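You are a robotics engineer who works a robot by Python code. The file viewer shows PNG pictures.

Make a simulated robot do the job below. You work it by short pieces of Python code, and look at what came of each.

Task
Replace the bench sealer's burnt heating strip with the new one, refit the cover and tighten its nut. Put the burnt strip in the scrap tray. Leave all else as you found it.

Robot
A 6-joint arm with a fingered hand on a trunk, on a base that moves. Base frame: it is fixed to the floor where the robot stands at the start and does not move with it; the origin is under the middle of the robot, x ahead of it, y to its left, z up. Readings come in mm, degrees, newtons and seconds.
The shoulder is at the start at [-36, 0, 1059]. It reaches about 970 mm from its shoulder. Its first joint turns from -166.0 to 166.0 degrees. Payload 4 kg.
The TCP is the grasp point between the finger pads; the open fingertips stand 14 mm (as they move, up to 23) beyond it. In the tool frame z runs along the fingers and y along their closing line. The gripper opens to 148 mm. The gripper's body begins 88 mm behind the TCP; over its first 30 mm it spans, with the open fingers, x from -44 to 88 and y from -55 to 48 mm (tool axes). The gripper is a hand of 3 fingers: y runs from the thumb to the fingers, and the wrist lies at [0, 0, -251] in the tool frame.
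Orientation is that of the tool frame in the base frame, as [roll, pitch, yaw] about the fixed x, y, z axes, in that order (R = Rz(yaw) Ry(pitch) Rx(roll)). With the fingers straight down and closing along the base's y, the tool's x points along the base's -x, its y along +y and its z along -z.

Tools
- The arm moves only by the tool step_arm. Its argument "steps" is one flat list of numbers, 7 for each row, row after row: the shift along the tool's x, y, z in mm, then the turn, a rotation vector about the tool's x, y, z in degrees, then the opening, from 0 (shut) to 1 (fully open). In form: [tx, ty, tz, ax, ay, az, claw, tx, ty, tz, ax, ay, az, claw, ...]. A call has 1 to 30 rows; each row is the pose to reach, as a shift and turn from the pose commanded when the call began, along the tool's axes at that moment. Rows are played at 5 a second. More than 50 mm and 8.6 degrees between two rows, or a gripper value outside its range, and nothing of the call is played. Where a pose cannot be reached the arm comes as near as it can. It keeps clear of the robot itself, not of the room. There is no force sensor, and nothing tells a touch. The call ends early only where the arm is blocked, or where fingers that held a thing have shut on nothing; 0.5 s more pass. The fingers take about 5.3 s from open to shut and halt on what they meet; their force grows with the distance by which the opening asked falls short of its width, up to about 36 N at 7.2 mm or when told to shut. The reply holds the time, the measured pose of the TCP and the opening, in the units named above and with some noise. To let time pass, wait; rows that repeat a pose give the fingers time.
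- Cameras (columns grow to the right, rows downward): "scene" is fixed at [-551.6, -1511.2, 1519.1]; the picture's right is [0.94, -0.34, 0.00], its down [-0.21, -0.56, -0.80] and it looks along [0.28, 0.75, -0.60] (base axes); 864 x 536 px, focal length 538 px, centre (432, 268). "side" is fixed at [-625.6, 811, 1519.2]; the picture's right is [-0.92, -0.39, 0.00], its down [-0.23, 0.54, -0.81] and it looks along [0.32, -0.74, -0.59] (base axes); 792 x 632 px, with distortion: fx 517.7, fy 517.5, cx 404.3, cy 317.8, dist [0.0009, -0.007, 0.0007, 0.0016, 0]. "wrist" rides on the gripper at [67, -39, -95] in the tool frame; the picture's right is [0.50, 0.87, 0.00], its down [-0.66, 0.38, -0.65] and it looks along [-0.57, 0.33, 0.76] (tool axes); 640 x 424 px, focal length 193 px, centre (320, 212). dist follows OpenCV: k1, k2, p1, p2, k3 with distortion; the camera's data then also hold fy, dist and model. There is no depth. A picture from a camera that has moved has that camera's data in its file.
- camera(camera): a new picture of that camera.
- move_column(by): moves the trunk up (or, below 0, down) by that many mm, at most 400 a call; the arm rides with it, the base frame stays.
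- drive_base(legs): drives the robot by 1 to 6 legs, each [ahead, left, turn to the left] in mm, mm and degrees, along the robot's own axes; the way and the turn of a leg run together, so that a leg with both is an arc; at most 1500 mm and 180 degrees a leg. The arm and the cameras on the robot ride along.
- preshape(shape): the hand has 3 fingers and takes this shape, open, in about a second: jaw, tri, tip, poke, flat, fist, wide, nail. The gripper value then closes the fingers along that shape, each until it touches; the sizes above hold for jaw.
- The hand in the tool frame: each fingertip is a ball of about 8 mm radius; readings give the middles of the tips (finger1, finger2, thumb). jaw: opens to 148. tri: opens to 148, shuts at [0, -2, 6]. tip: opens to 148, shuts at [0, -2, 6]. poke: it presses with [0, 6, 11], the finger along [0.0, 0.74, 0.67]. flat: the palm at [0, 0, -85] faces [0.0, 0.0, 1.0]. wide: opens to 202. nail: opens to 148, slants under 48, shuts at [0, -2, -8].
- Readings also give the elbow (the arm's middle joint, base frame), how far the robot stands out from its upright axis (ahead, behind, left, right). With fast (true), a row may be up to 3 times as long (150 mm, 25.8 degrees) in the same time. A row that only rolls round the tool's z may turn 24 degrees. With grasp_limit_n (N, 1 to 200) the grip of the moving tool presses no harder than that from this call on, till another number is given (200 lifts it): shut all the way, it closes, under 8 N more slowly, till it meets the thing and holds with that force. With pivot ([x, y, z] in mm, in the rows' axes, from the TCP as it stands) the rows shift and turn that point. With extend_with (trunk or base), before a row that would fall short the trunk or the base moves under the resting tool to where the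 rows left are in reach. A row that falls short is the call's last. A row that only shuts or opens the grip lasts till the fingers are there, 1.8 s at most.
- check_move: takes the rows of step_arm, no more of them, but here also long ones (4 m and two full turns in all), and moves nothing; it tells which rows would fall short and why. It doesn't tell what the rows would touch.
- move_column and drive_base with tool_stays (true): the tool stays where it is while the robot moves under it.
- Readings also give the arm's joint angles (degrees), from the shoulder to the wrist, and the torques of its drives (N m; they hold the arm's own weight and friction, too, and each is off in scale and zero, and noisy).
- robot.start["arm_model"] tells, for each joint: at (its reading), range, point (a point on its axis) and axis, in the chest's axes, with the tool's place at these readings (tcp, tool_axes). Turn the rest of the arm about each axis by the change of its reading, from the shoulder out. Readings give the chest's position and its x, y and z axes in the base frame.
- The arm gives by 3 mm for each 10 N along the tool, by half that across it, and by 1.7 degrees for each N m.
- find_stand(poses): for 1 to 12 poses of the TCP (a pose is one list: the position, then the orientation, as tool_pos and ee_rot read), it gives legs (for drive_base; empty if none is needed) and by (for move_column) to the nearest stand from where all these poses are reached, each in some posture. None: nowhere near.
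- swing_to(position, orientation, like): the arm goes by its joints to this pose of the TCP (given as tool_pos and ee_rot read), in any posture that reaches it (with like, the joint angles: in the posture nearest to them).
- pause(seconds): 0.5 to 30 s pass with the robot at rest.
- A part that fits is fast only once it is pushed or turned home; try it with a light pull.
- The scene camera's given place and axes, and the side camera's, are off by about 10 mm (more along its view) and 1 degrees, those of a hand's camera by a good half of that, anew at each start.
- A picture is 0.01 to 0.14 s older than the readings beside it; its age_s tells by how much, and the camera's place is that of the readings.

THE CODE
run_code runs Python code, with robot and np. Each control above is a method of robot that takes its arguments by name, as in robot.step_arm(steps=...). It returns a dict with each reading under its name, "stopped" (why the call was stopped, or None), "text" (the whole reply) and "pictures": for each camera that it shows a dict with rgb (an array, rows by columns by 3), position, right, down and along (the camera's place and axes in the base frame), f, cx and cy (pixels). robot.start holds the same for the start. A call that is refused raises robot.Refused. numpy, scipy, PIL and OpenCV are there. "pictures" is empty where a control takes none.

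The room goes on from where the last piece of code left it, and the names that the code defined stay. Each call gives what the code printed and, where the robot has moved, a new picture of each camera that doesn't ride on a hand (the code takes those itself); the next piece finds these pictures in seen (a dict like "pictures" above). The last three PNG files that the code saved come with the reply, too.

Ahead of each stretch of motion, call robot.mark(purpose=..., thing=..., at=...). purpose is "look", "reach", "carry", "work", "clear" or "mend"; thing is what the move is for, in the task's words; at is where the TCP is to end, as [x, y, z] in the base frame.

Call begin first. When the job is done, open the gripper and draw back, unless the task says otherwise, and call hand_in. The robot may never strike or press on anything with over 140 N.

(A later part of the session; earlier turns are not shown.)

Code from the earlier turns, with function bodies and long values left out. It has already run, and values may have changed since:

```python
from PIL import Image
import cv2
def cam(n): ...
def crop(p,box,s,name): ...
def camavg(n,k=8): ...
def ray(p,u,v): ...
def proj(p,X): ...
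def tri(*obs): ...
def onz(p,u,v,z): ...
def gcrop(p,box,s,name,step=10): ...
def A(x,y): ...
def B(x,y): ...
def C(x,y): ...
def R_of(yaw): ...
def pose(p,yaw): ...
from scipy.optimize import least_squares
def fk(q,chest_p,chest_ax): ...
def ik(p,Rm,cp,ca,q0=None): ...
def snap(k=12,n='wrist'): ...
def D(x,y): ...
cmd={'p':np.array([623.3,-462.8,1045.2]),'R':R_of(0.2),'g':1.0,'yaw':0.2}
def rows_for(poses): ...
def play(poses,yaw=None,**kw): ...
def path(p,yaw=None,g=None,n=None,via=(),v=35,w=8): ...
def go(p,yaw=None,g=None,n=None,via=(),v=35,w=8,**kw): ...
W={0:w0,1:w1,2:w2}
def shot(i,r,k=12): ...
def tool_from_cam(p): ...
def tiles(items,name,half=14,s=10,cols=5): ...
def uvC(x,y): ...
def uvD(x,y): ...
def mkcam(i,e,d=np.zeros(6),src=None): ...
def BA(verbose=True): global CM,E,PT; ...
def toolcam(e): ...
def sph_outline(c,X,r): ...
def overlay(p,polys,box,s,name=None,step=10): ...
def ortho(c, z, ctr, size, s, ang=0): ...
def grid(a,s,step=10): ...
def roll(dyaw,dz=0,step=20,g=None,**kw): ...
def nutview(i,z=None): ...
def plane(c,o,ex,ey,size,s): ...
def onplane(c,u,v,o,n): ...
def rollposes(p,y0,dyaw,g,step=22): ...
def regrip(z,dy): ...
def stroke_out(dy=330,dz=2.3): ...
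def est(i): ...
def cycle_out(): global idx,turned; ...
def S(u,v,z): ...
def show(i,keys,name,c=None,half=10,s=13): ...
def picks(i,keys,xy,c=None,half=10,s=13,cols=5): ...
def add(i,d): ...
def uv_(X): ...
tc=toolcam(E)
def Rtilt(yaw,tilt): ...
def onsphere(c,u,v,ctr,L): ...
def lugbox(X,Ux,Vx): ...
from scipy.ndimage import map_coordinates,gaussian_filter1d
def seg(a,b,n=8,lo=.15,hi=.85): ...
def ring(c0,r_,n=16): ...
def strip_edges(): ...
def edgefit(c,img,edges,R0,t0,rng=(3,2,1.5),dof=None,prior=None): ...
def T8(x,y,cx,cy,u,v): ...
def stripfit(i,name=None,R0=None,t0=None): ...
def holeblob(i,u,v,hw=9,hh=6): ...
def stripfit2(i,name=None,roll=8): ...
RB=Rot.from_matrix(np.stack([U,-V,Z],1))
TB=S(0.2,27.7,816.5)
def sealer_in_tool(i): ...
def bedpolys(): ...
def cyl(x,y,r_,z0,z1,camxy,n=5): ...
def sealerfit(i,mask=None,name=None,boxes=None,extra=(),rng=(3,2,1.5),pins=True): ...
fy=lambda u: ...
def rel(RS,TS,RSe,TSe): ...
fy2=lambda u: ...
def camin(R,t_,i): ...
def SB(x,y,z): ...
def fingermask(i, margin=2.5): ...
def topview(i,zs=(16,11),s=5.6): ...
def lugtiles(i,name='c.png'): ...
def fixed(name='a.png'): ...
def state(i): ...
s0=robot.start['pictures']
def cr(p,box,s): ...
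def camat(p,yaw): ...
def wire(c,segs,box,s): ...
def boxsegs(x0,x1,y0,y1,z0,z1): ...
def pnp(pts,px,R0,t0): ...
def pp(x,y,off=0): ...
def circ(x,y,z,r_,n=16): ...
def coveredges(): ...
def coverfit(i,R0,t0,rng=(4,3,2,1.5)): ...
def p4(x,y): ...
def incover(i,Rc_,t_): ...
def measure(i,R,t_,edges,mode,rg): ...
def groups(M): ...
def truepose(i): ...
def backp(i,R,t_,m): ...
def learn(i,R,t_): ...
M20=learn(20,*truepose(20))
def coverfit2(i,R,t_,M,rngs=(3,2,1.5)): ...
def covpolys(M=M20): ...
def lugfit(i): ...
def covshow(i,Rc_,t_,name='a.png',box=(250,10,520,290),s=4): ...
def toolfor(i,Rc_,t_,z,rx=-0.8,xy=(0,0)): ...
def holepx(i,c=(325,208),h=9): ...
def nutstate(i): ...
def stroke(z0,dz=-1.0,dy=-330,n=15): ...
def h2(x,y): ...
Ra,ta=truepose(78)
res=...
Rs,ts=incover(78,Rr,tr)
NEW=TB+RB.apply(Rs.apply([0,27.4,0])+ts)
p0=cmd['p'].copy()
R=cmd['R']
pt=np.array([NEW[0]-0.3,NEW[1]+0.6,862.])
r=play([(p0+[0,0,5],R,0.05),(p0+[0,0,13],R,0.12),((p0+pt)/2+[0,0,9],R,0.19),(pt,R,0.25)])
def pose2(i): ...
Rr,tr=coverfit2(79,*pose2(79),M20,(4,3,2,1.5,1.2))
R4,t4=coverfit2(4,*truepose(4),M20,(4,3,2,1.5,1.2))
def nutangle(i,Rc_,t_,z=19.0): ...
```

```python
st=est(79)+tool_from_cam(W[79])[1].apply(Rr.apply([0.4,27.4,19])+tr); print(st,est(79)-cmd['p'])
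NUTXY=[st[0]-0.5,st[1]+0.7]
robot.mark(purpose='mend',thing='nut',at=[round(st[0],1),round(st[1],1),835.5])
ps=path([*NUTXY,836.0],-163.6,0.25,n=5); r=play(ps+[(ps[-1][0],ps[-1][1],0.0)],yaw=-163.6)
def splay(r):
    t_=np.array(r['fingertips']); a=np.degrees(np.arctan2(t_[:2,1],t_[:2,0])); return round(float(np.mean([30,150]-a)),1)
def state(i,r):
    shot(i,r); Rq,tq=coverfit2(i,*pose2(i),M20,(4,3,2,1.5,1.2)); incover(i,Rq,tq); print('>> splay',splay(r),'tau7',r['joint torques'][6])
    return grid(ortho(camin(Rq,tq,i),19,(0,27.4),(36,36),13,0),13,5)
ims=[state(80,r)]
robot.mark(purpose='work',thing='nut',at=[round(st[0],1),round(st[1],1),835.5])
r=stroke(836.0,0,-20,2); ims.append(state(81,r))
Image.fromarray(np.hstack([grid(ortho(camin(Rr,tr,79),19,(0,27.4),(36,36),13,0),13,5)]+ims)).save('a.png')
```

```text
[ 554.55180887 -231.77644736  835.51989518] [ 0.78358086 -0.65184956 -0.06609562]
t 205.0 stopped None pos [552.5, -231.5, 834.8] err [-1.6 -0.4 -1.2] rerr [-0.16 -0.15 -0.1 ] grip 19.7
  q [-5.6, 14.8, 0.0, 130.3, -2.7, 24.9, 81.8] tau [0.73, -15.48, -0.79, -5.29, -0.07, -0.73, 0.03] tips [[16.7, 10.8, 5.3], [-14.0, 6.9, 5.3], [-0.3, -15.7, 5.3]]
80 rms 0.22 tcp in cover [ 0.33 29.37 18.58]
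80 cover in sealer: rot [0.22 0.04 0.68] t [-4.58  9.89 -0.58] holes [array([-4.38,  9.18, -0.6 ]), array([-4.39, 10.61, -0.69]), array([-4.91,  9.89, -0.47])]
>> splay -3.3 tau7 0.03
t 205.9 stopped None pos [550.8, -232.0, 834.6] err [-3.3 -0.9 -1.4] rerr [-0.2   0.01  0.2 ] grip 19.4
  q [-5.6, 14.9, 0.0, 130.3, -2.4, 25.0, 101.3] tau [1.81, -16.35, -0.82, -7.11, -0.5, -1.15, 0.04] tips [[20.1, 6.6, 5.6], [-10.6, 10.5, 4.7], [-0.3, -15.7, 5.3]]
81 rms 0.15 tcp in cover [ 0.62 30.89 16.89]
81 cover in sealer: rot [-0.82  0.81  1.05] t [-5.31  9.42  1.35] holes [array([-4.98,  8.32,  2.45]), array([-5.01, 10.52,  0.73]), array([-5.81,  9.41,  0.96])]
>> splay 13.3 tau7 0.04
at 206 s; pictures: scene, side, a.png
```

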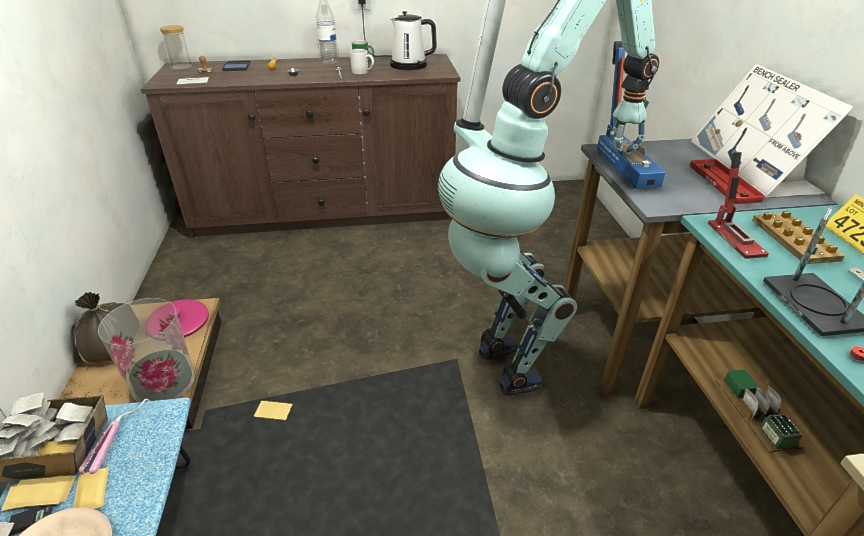

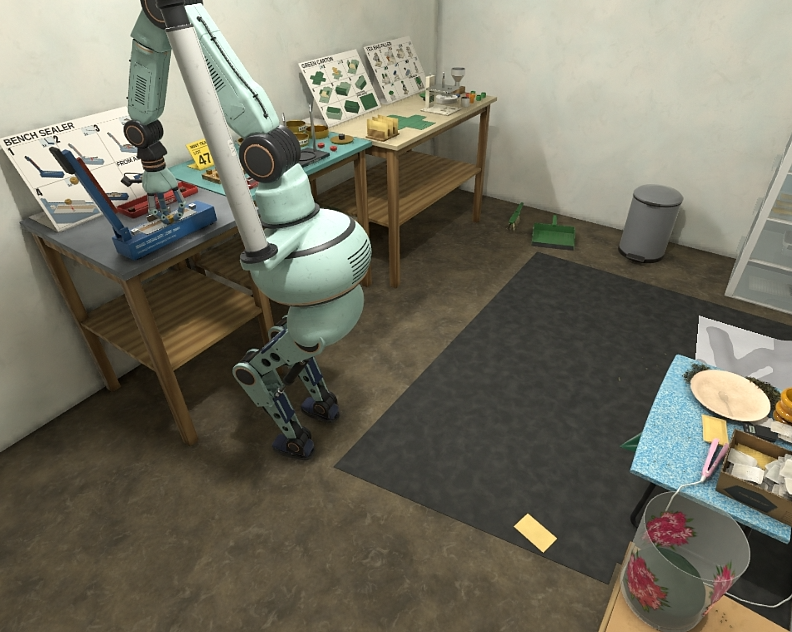

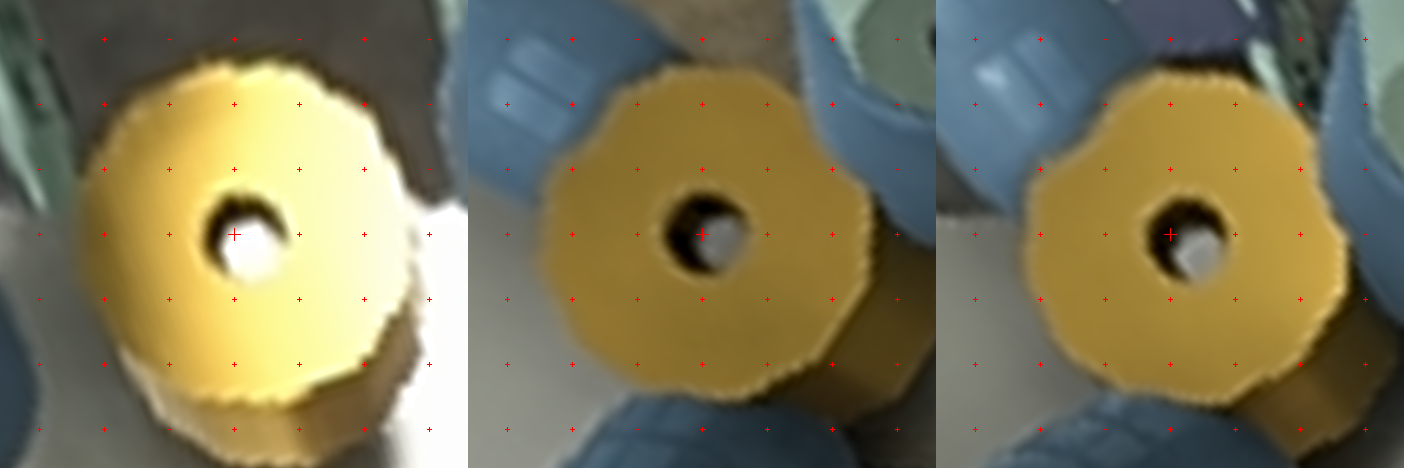

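```python
p0=cmd['p'].copy(); y0=cmd['yaw']; tx=cmd['R'].apply([1,0,0]); print(tx)
r=play([(p0+2.5*tx,R_of(y0-2),0.0),(p0+5*tx,R_of(y0-4),0.0)],yaw=y0-4); ims.append(state(82,r)); print(est(81),est(82))
def rel(i):
    Rq,tq=pose2(i); return grid(ortho(camin(Rq,tq,i),19,(0,27.4),(36,36),13,0),13,5)
for i in (80,81,82):
    Rq,tq=coverfit2(i,*pose2(i),M20,(5,4,3,2,1.5,1.2)); nutangle(i,Rq,tq)
Image.fromarray(np.vstack([np.hstack(ims),np.hstack([rel(i) for i in (80,81,82)])])).save('a.png')
```

```text
[ 9.98026728e-01 -6.27905195e-02 -7.70371978e-34]
t 206.8 stopped None pos [553.8, -230.7, 835.8] err [-5.2  0.7 -0.2] rerr [-0.17  0.22  0.7 ] grip 19.0
  q [-5.6, 15.1, 0.0, 129.8, -2.5, 25.3, 104.9] tau [2.98, -17.81, -0.76, -10.78, -0.59, -2.65, 0.16] tips [[18.5, 4.8, 6.0], [-10.7, 10.7, 4.3], [-0.3, -15.7, 5.3]]
82 rms 0.16 tcp in cover [ 0.84 29.37 17.02]
82 cover in sealer: rot [-0.58  0.75  0.91] t [-4.1   8.91  1.71] holes [array([-3.82,  7.97,  2.66]), array([-3.85,  9.87,  1.09]), array([-4.54,  8.91,  1.44])]
>> splay 15.2 tau7 0.16
[ 551.22901276 -231.51430209  834.2828471 ] [ 553.58630142 -230.45013429  834.91910979]
80 rms 0.22 tcp in cover [ 0.34 29.37 18.58]
80 n 35 centre [ 1.1  28.24] flat angle -8.2 apothem 12.44 cost 0.02
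81 rms 0.15 tcp in cover [ 0.62 30.89 16.88]
81 n 60 centre [ 1.94 27.11] flat angle -9.6 apothem 12.38 cost 0.66
82 rms 0.17 tcp in cover [ 0.83 29.3  17.16]
82 n 46 centre [ 1.11 27.17] flat angle -1.3 apothem 12.44 cost 0.07
at 207 s; pictures: scene, side, a.png
```

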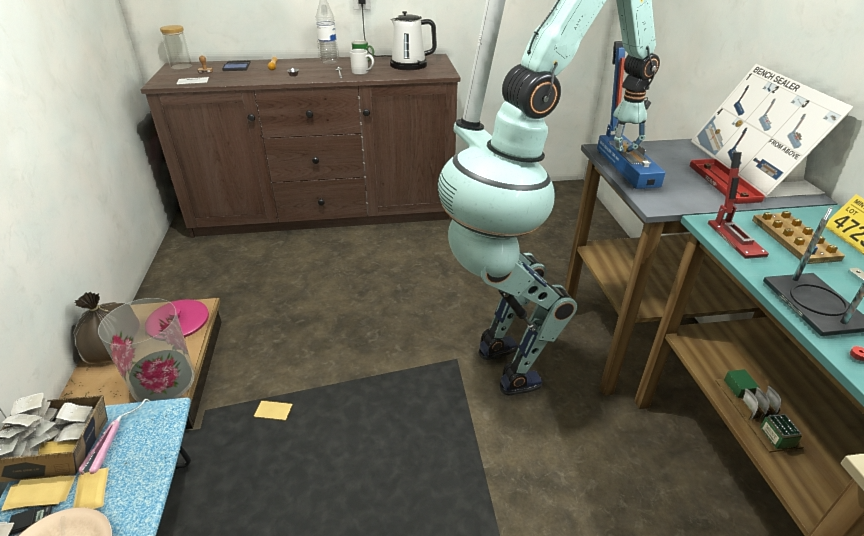

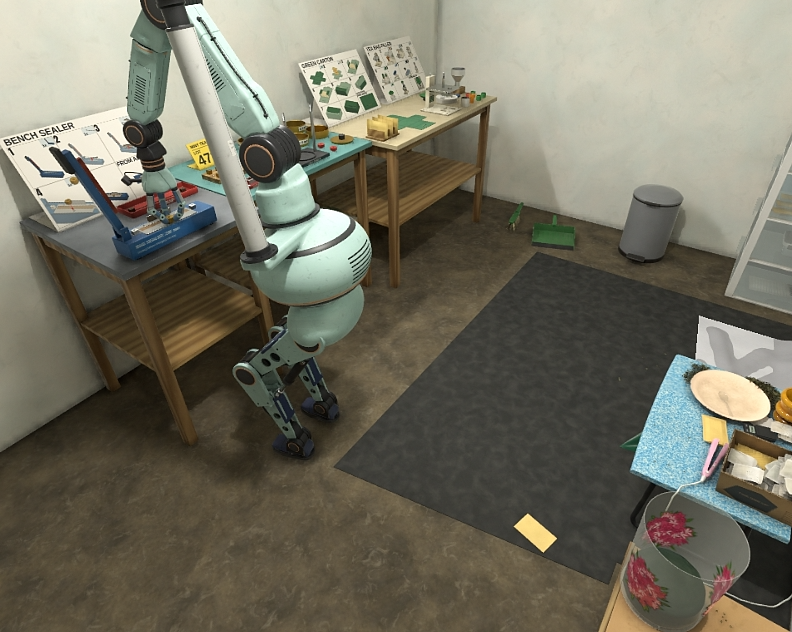

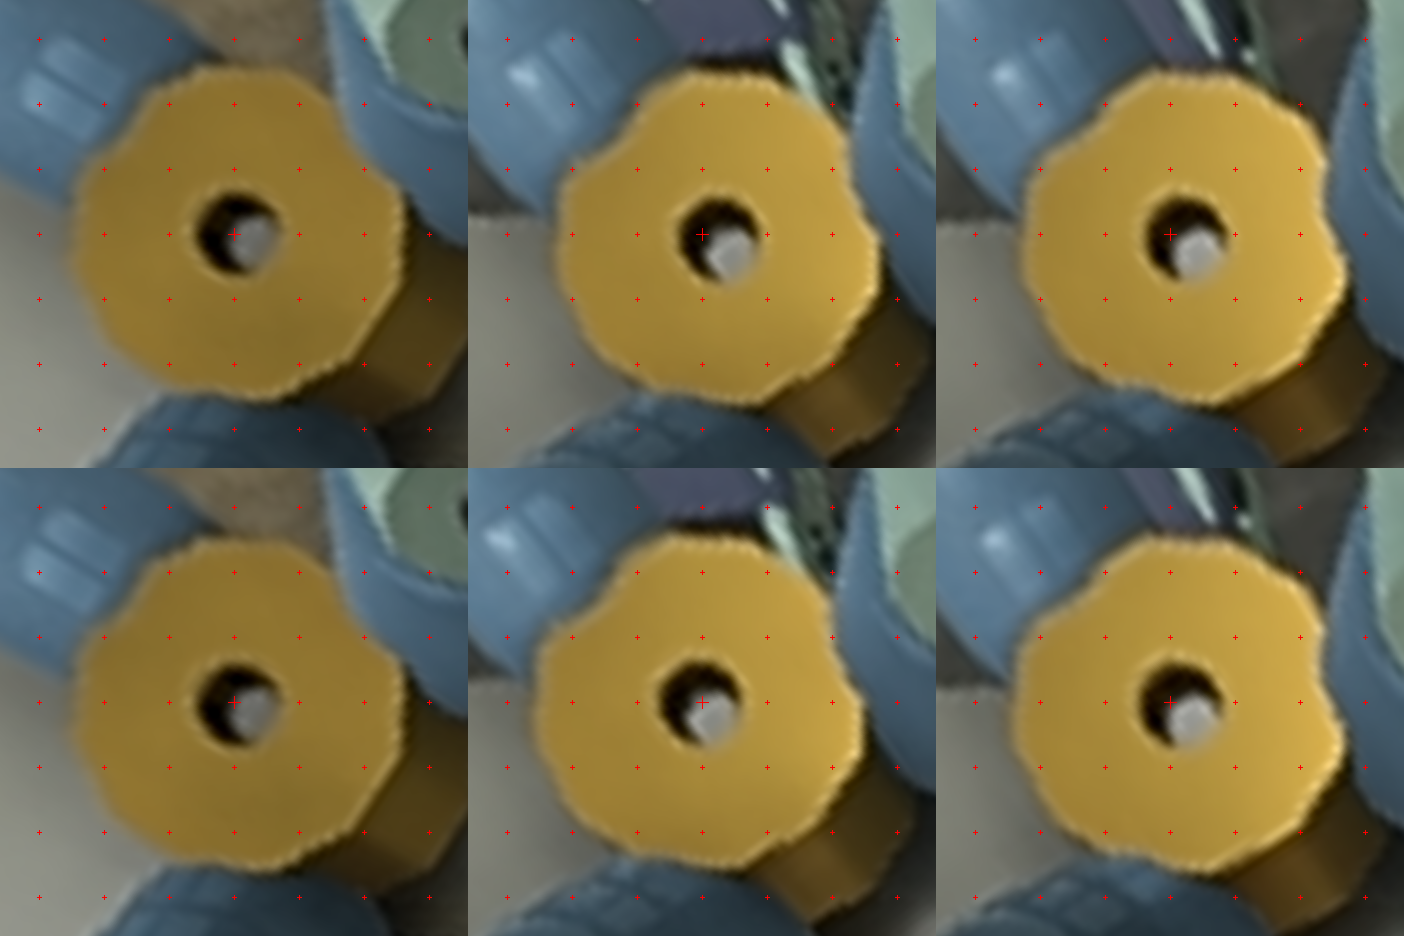

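```python
end=np.array([515,-265,1000.]); R=cmd['R']; pn=p0+1.0*tx
robot.mark(purpose='clear',thing='nut',at=end.tolist())
ps=[(pn,R,0.05),(pn,R,0.26),(pn+[0,0,18],R,0.3)]
sv=dict(cmd); cmd.update(p=pn+[0,0,18],g=0.3); ps+=path(end,g=0.55,via=[pn+[0,0,70]],n=7); cmd.update(sv)
t=robot.check_move(steps=rows_for(ps))['text']; print(t)
if t.startswith('every'):
    r=play(ps); shot(83,r); crop(W[83],(0,0,640,424),2,'a.png')
    sc=camavg('scene',12); sd=camavg('side',12)
    Image.fromarray(np.vstack([np.hstack([cr(a,(575,30,775,230),4)[:, :800],cr(b,(30,110,260,310),4)[:,:920]]) for a,b in ((s0['scene'],s0['side']),(sc,sd))])).save('b.png')
    c=mkcam(83,E); u,v=proj(c,NEW); overlay(W[83],[],(int(u-130),max(0,int(v-130)),int(u+230),int(v+60)),4,'c.png')
```

```text
every row is in reach
fingertips at the last pose, as now bent (base frame): [[532.0, -273.0, 993.0], [503.0, -275.0, 994.0], [517.0, -250.0, 994.0]]
t 210.5 stopped None pos [513.2, -267.4, 999.9] err [-1.8 -2.4 -0.1] rerr [-0.11 -0.09  0.2 ] grip 81.0
  q [-0.1, -10.4, 0.0, 128.5, -0.2, 51.8, 97.9] tau [0.91, -8.04, -0.83, -6.2, 0.16, -0.16, -0.04] tips [[42.5, 24.7, 5.7], [-41.8, 23.8, 5.7], [0.4, -48.7, 6.1]]
at 211 s; pictures: scene, side, a.png, b.png, c.png
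```

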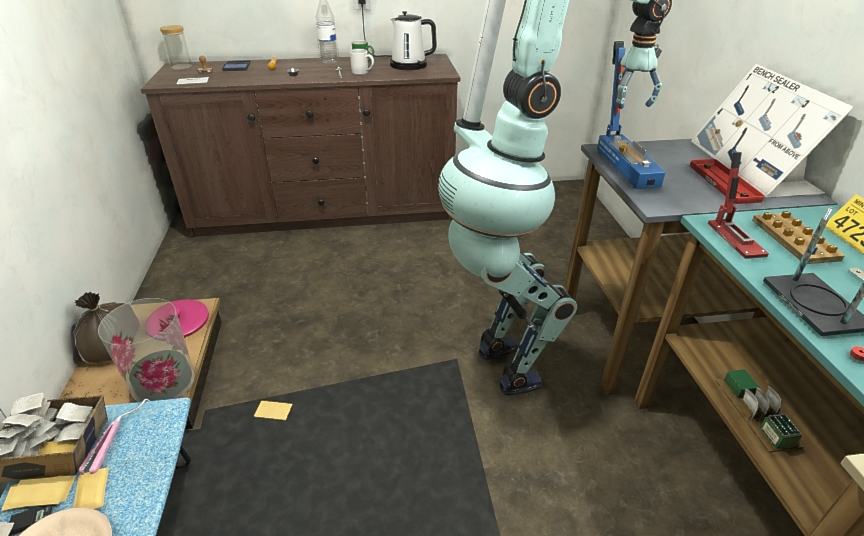

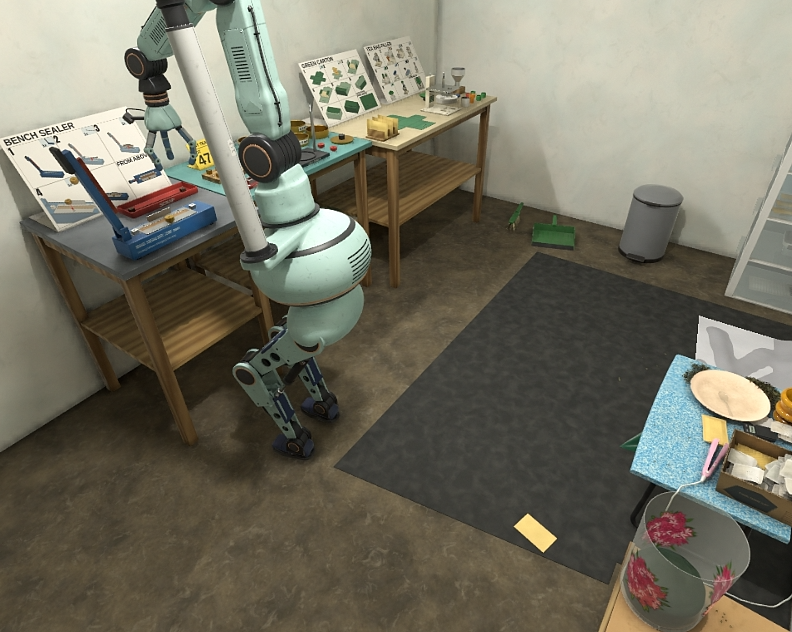

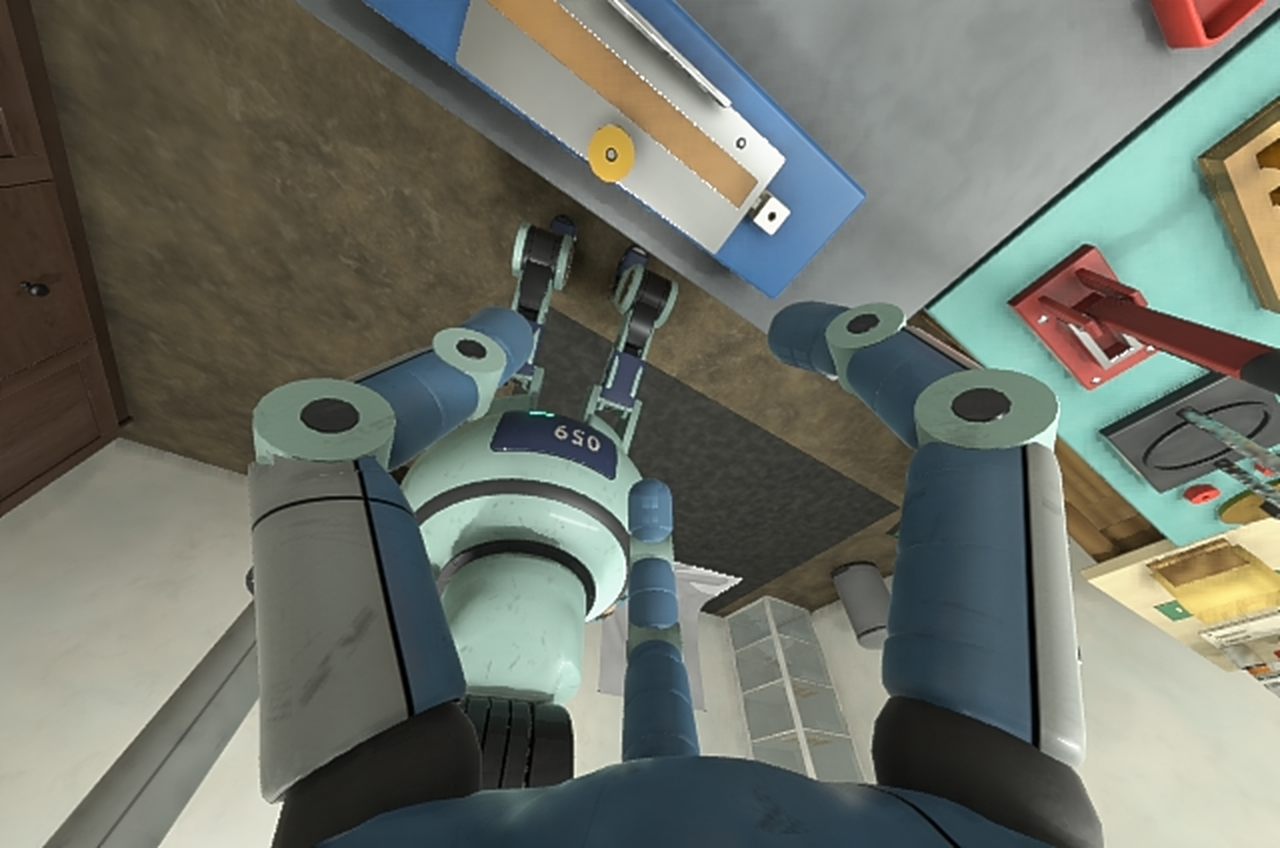

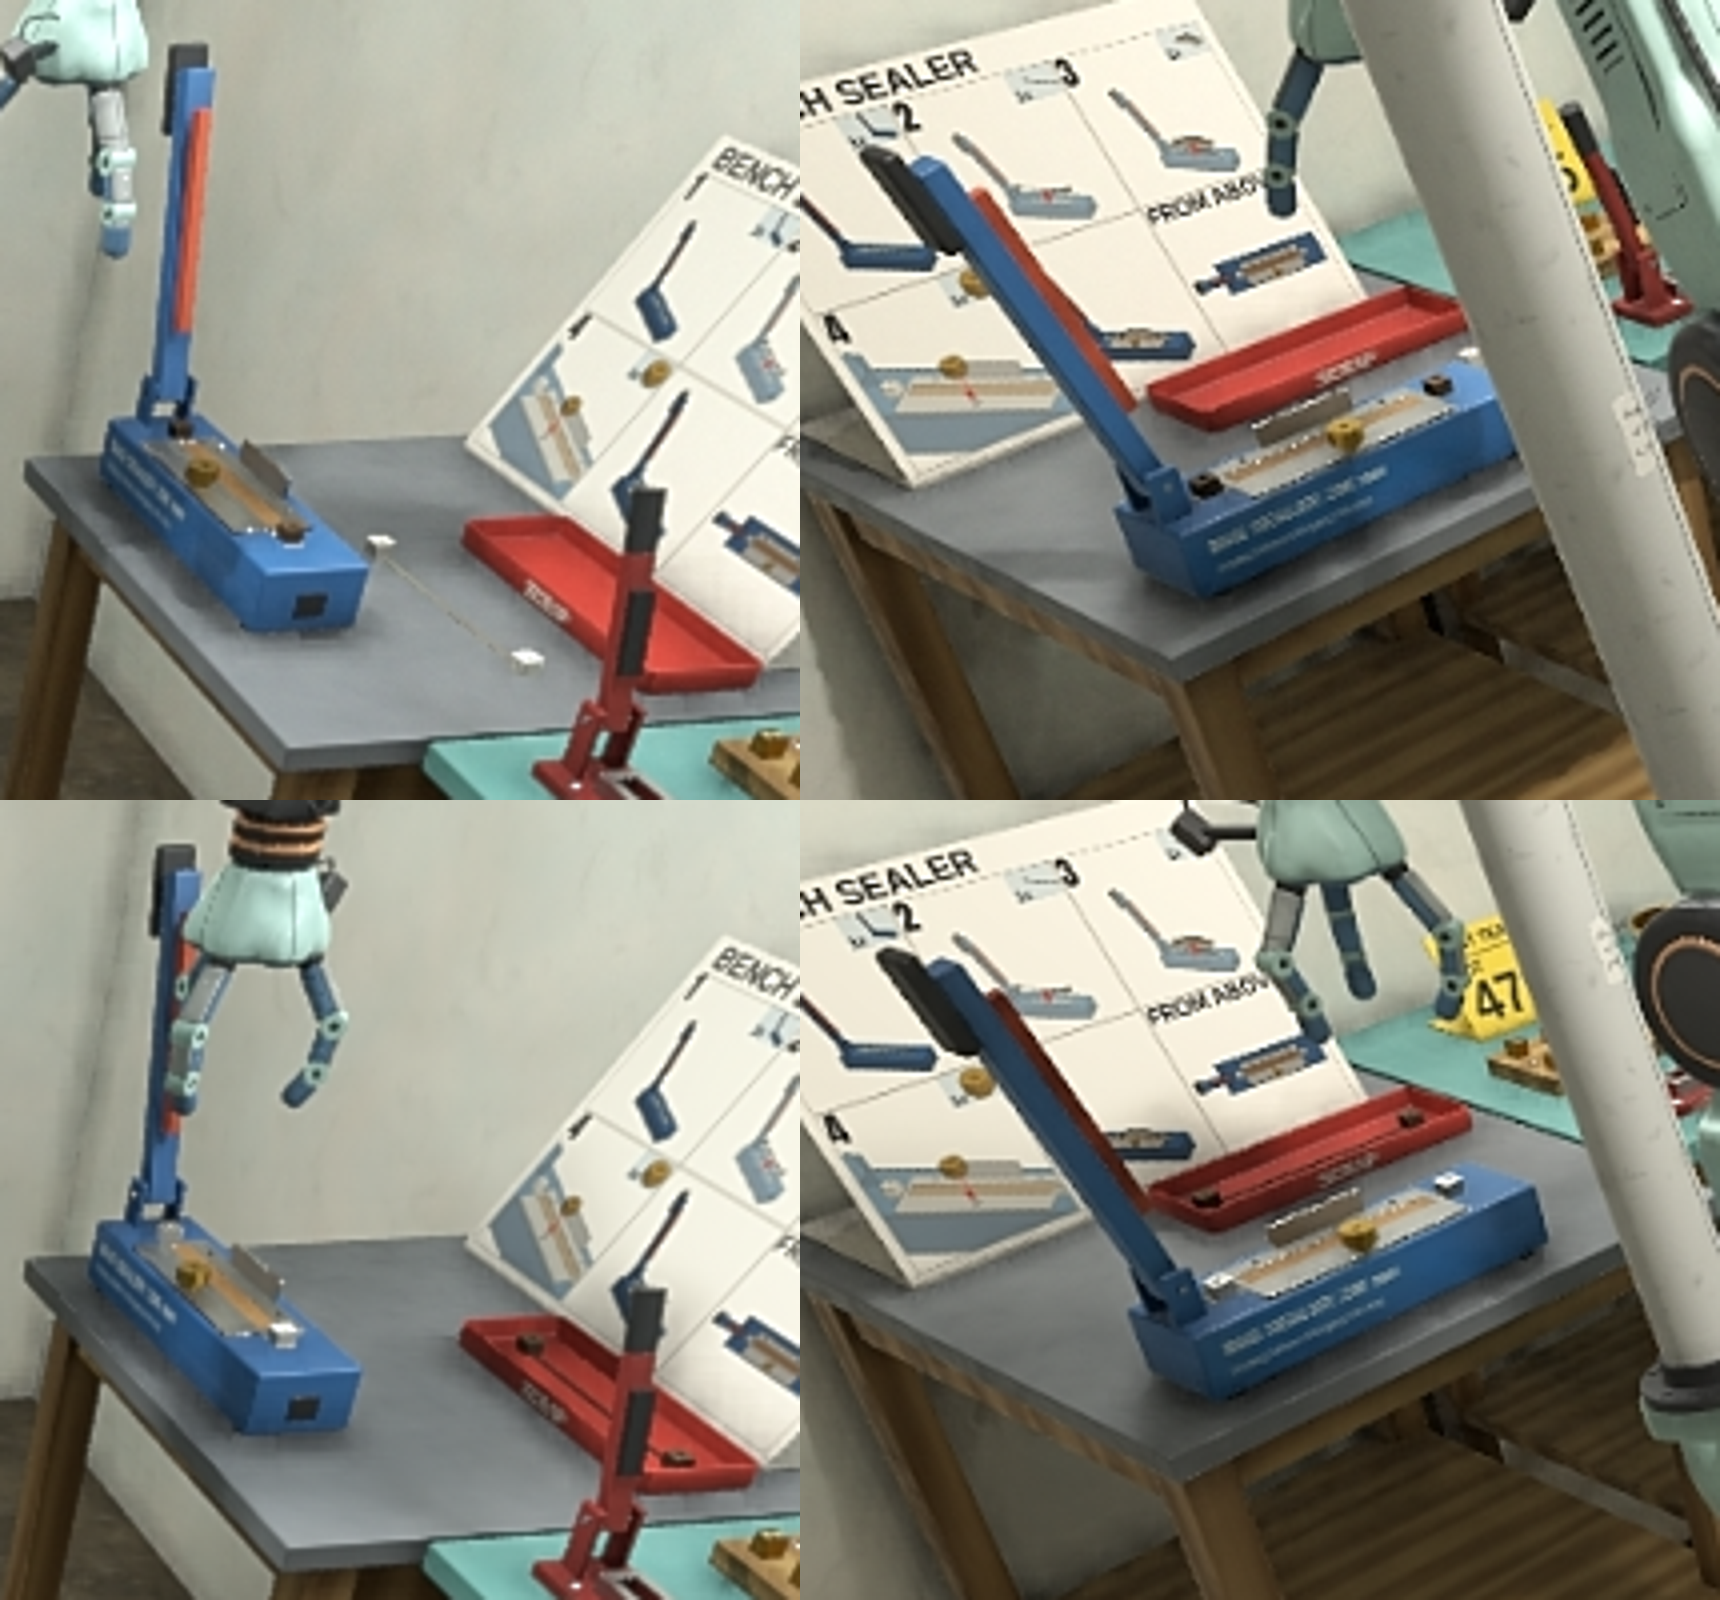

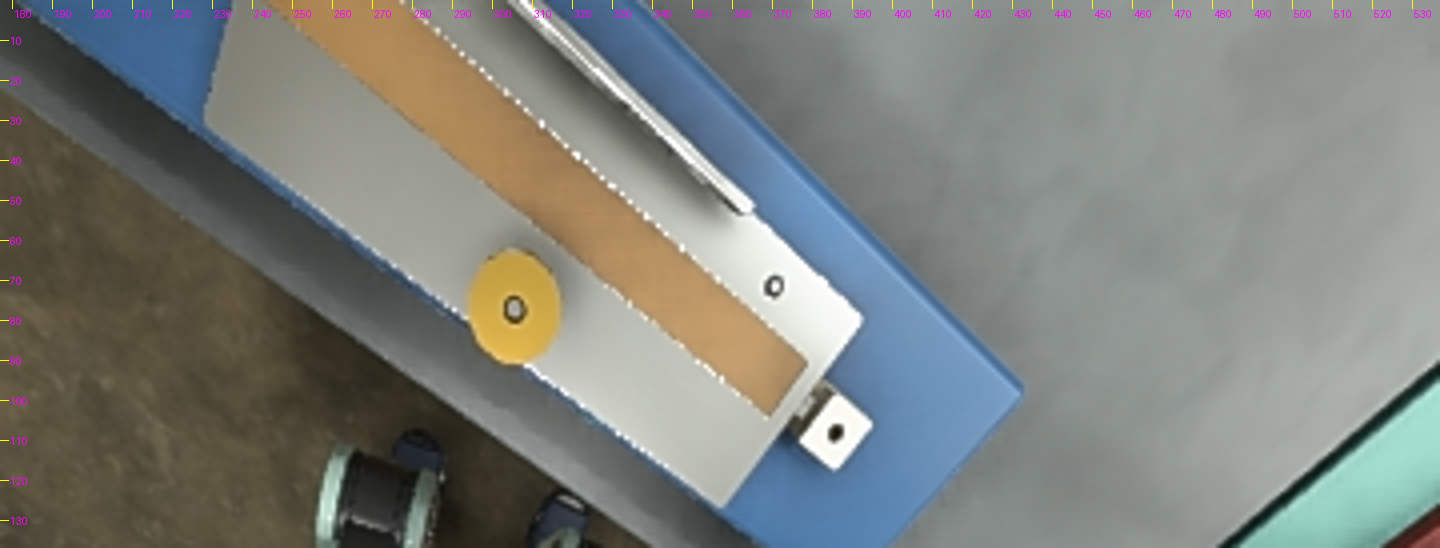

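```python
out=[]
for a,b in ((s0['scene'],sc),(s0['side'],sd)):
    A=cv2.GaussianBlur(np.asarray(a['rgb']).astype(np.float32),(0,0),1);B=cv2.GaussianBlur(np.asarray(b['rgb']).astype(np.float32),(0,0),1)
    d=np.clip(np.abs(A-B*A.mean()/B.mean()).max(-1)*4,0,255).astype(np.uint8); out.append(np.pad(d,((0,632-d.shape[0]),(0,0))))
Image.fromarray(np.hstack(out)).save('a.png')
red=lambda p,b: (np.asarray(p['rgb']).astype(np.float32)[b[1]:b[3],b[0]:b[2]]@np.array([1,-1,0],np.float32)).clip(15,50)
bx=(684,152,722,192); print('tray shift px',cv2.findTransformECC(red(s0['scene'],bx),red(sc,bx),np.eye(2,3,dtype=np.float32),cv2.MOTION_TRANSLATION)[1][:,2], 'mm/px',np.dot(np.array([803,-425,770])-sc['position'],sc['along'])/538)
```

```text
tray shift px [-0.01347298 -0.19951475] mm/px 3.0474992379182164
at 211 s; pictures: a.png
```

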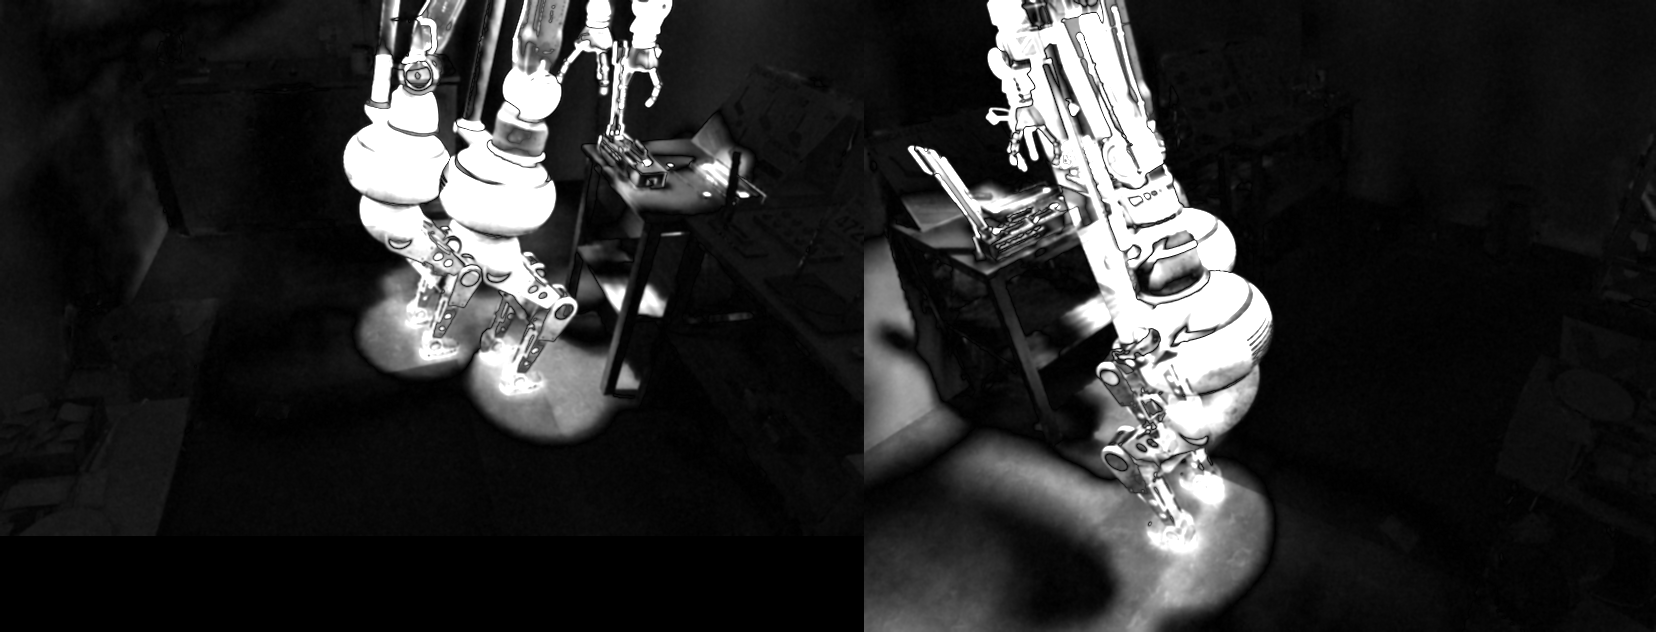

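Request:
hand_in()

```text
Handed in.
```

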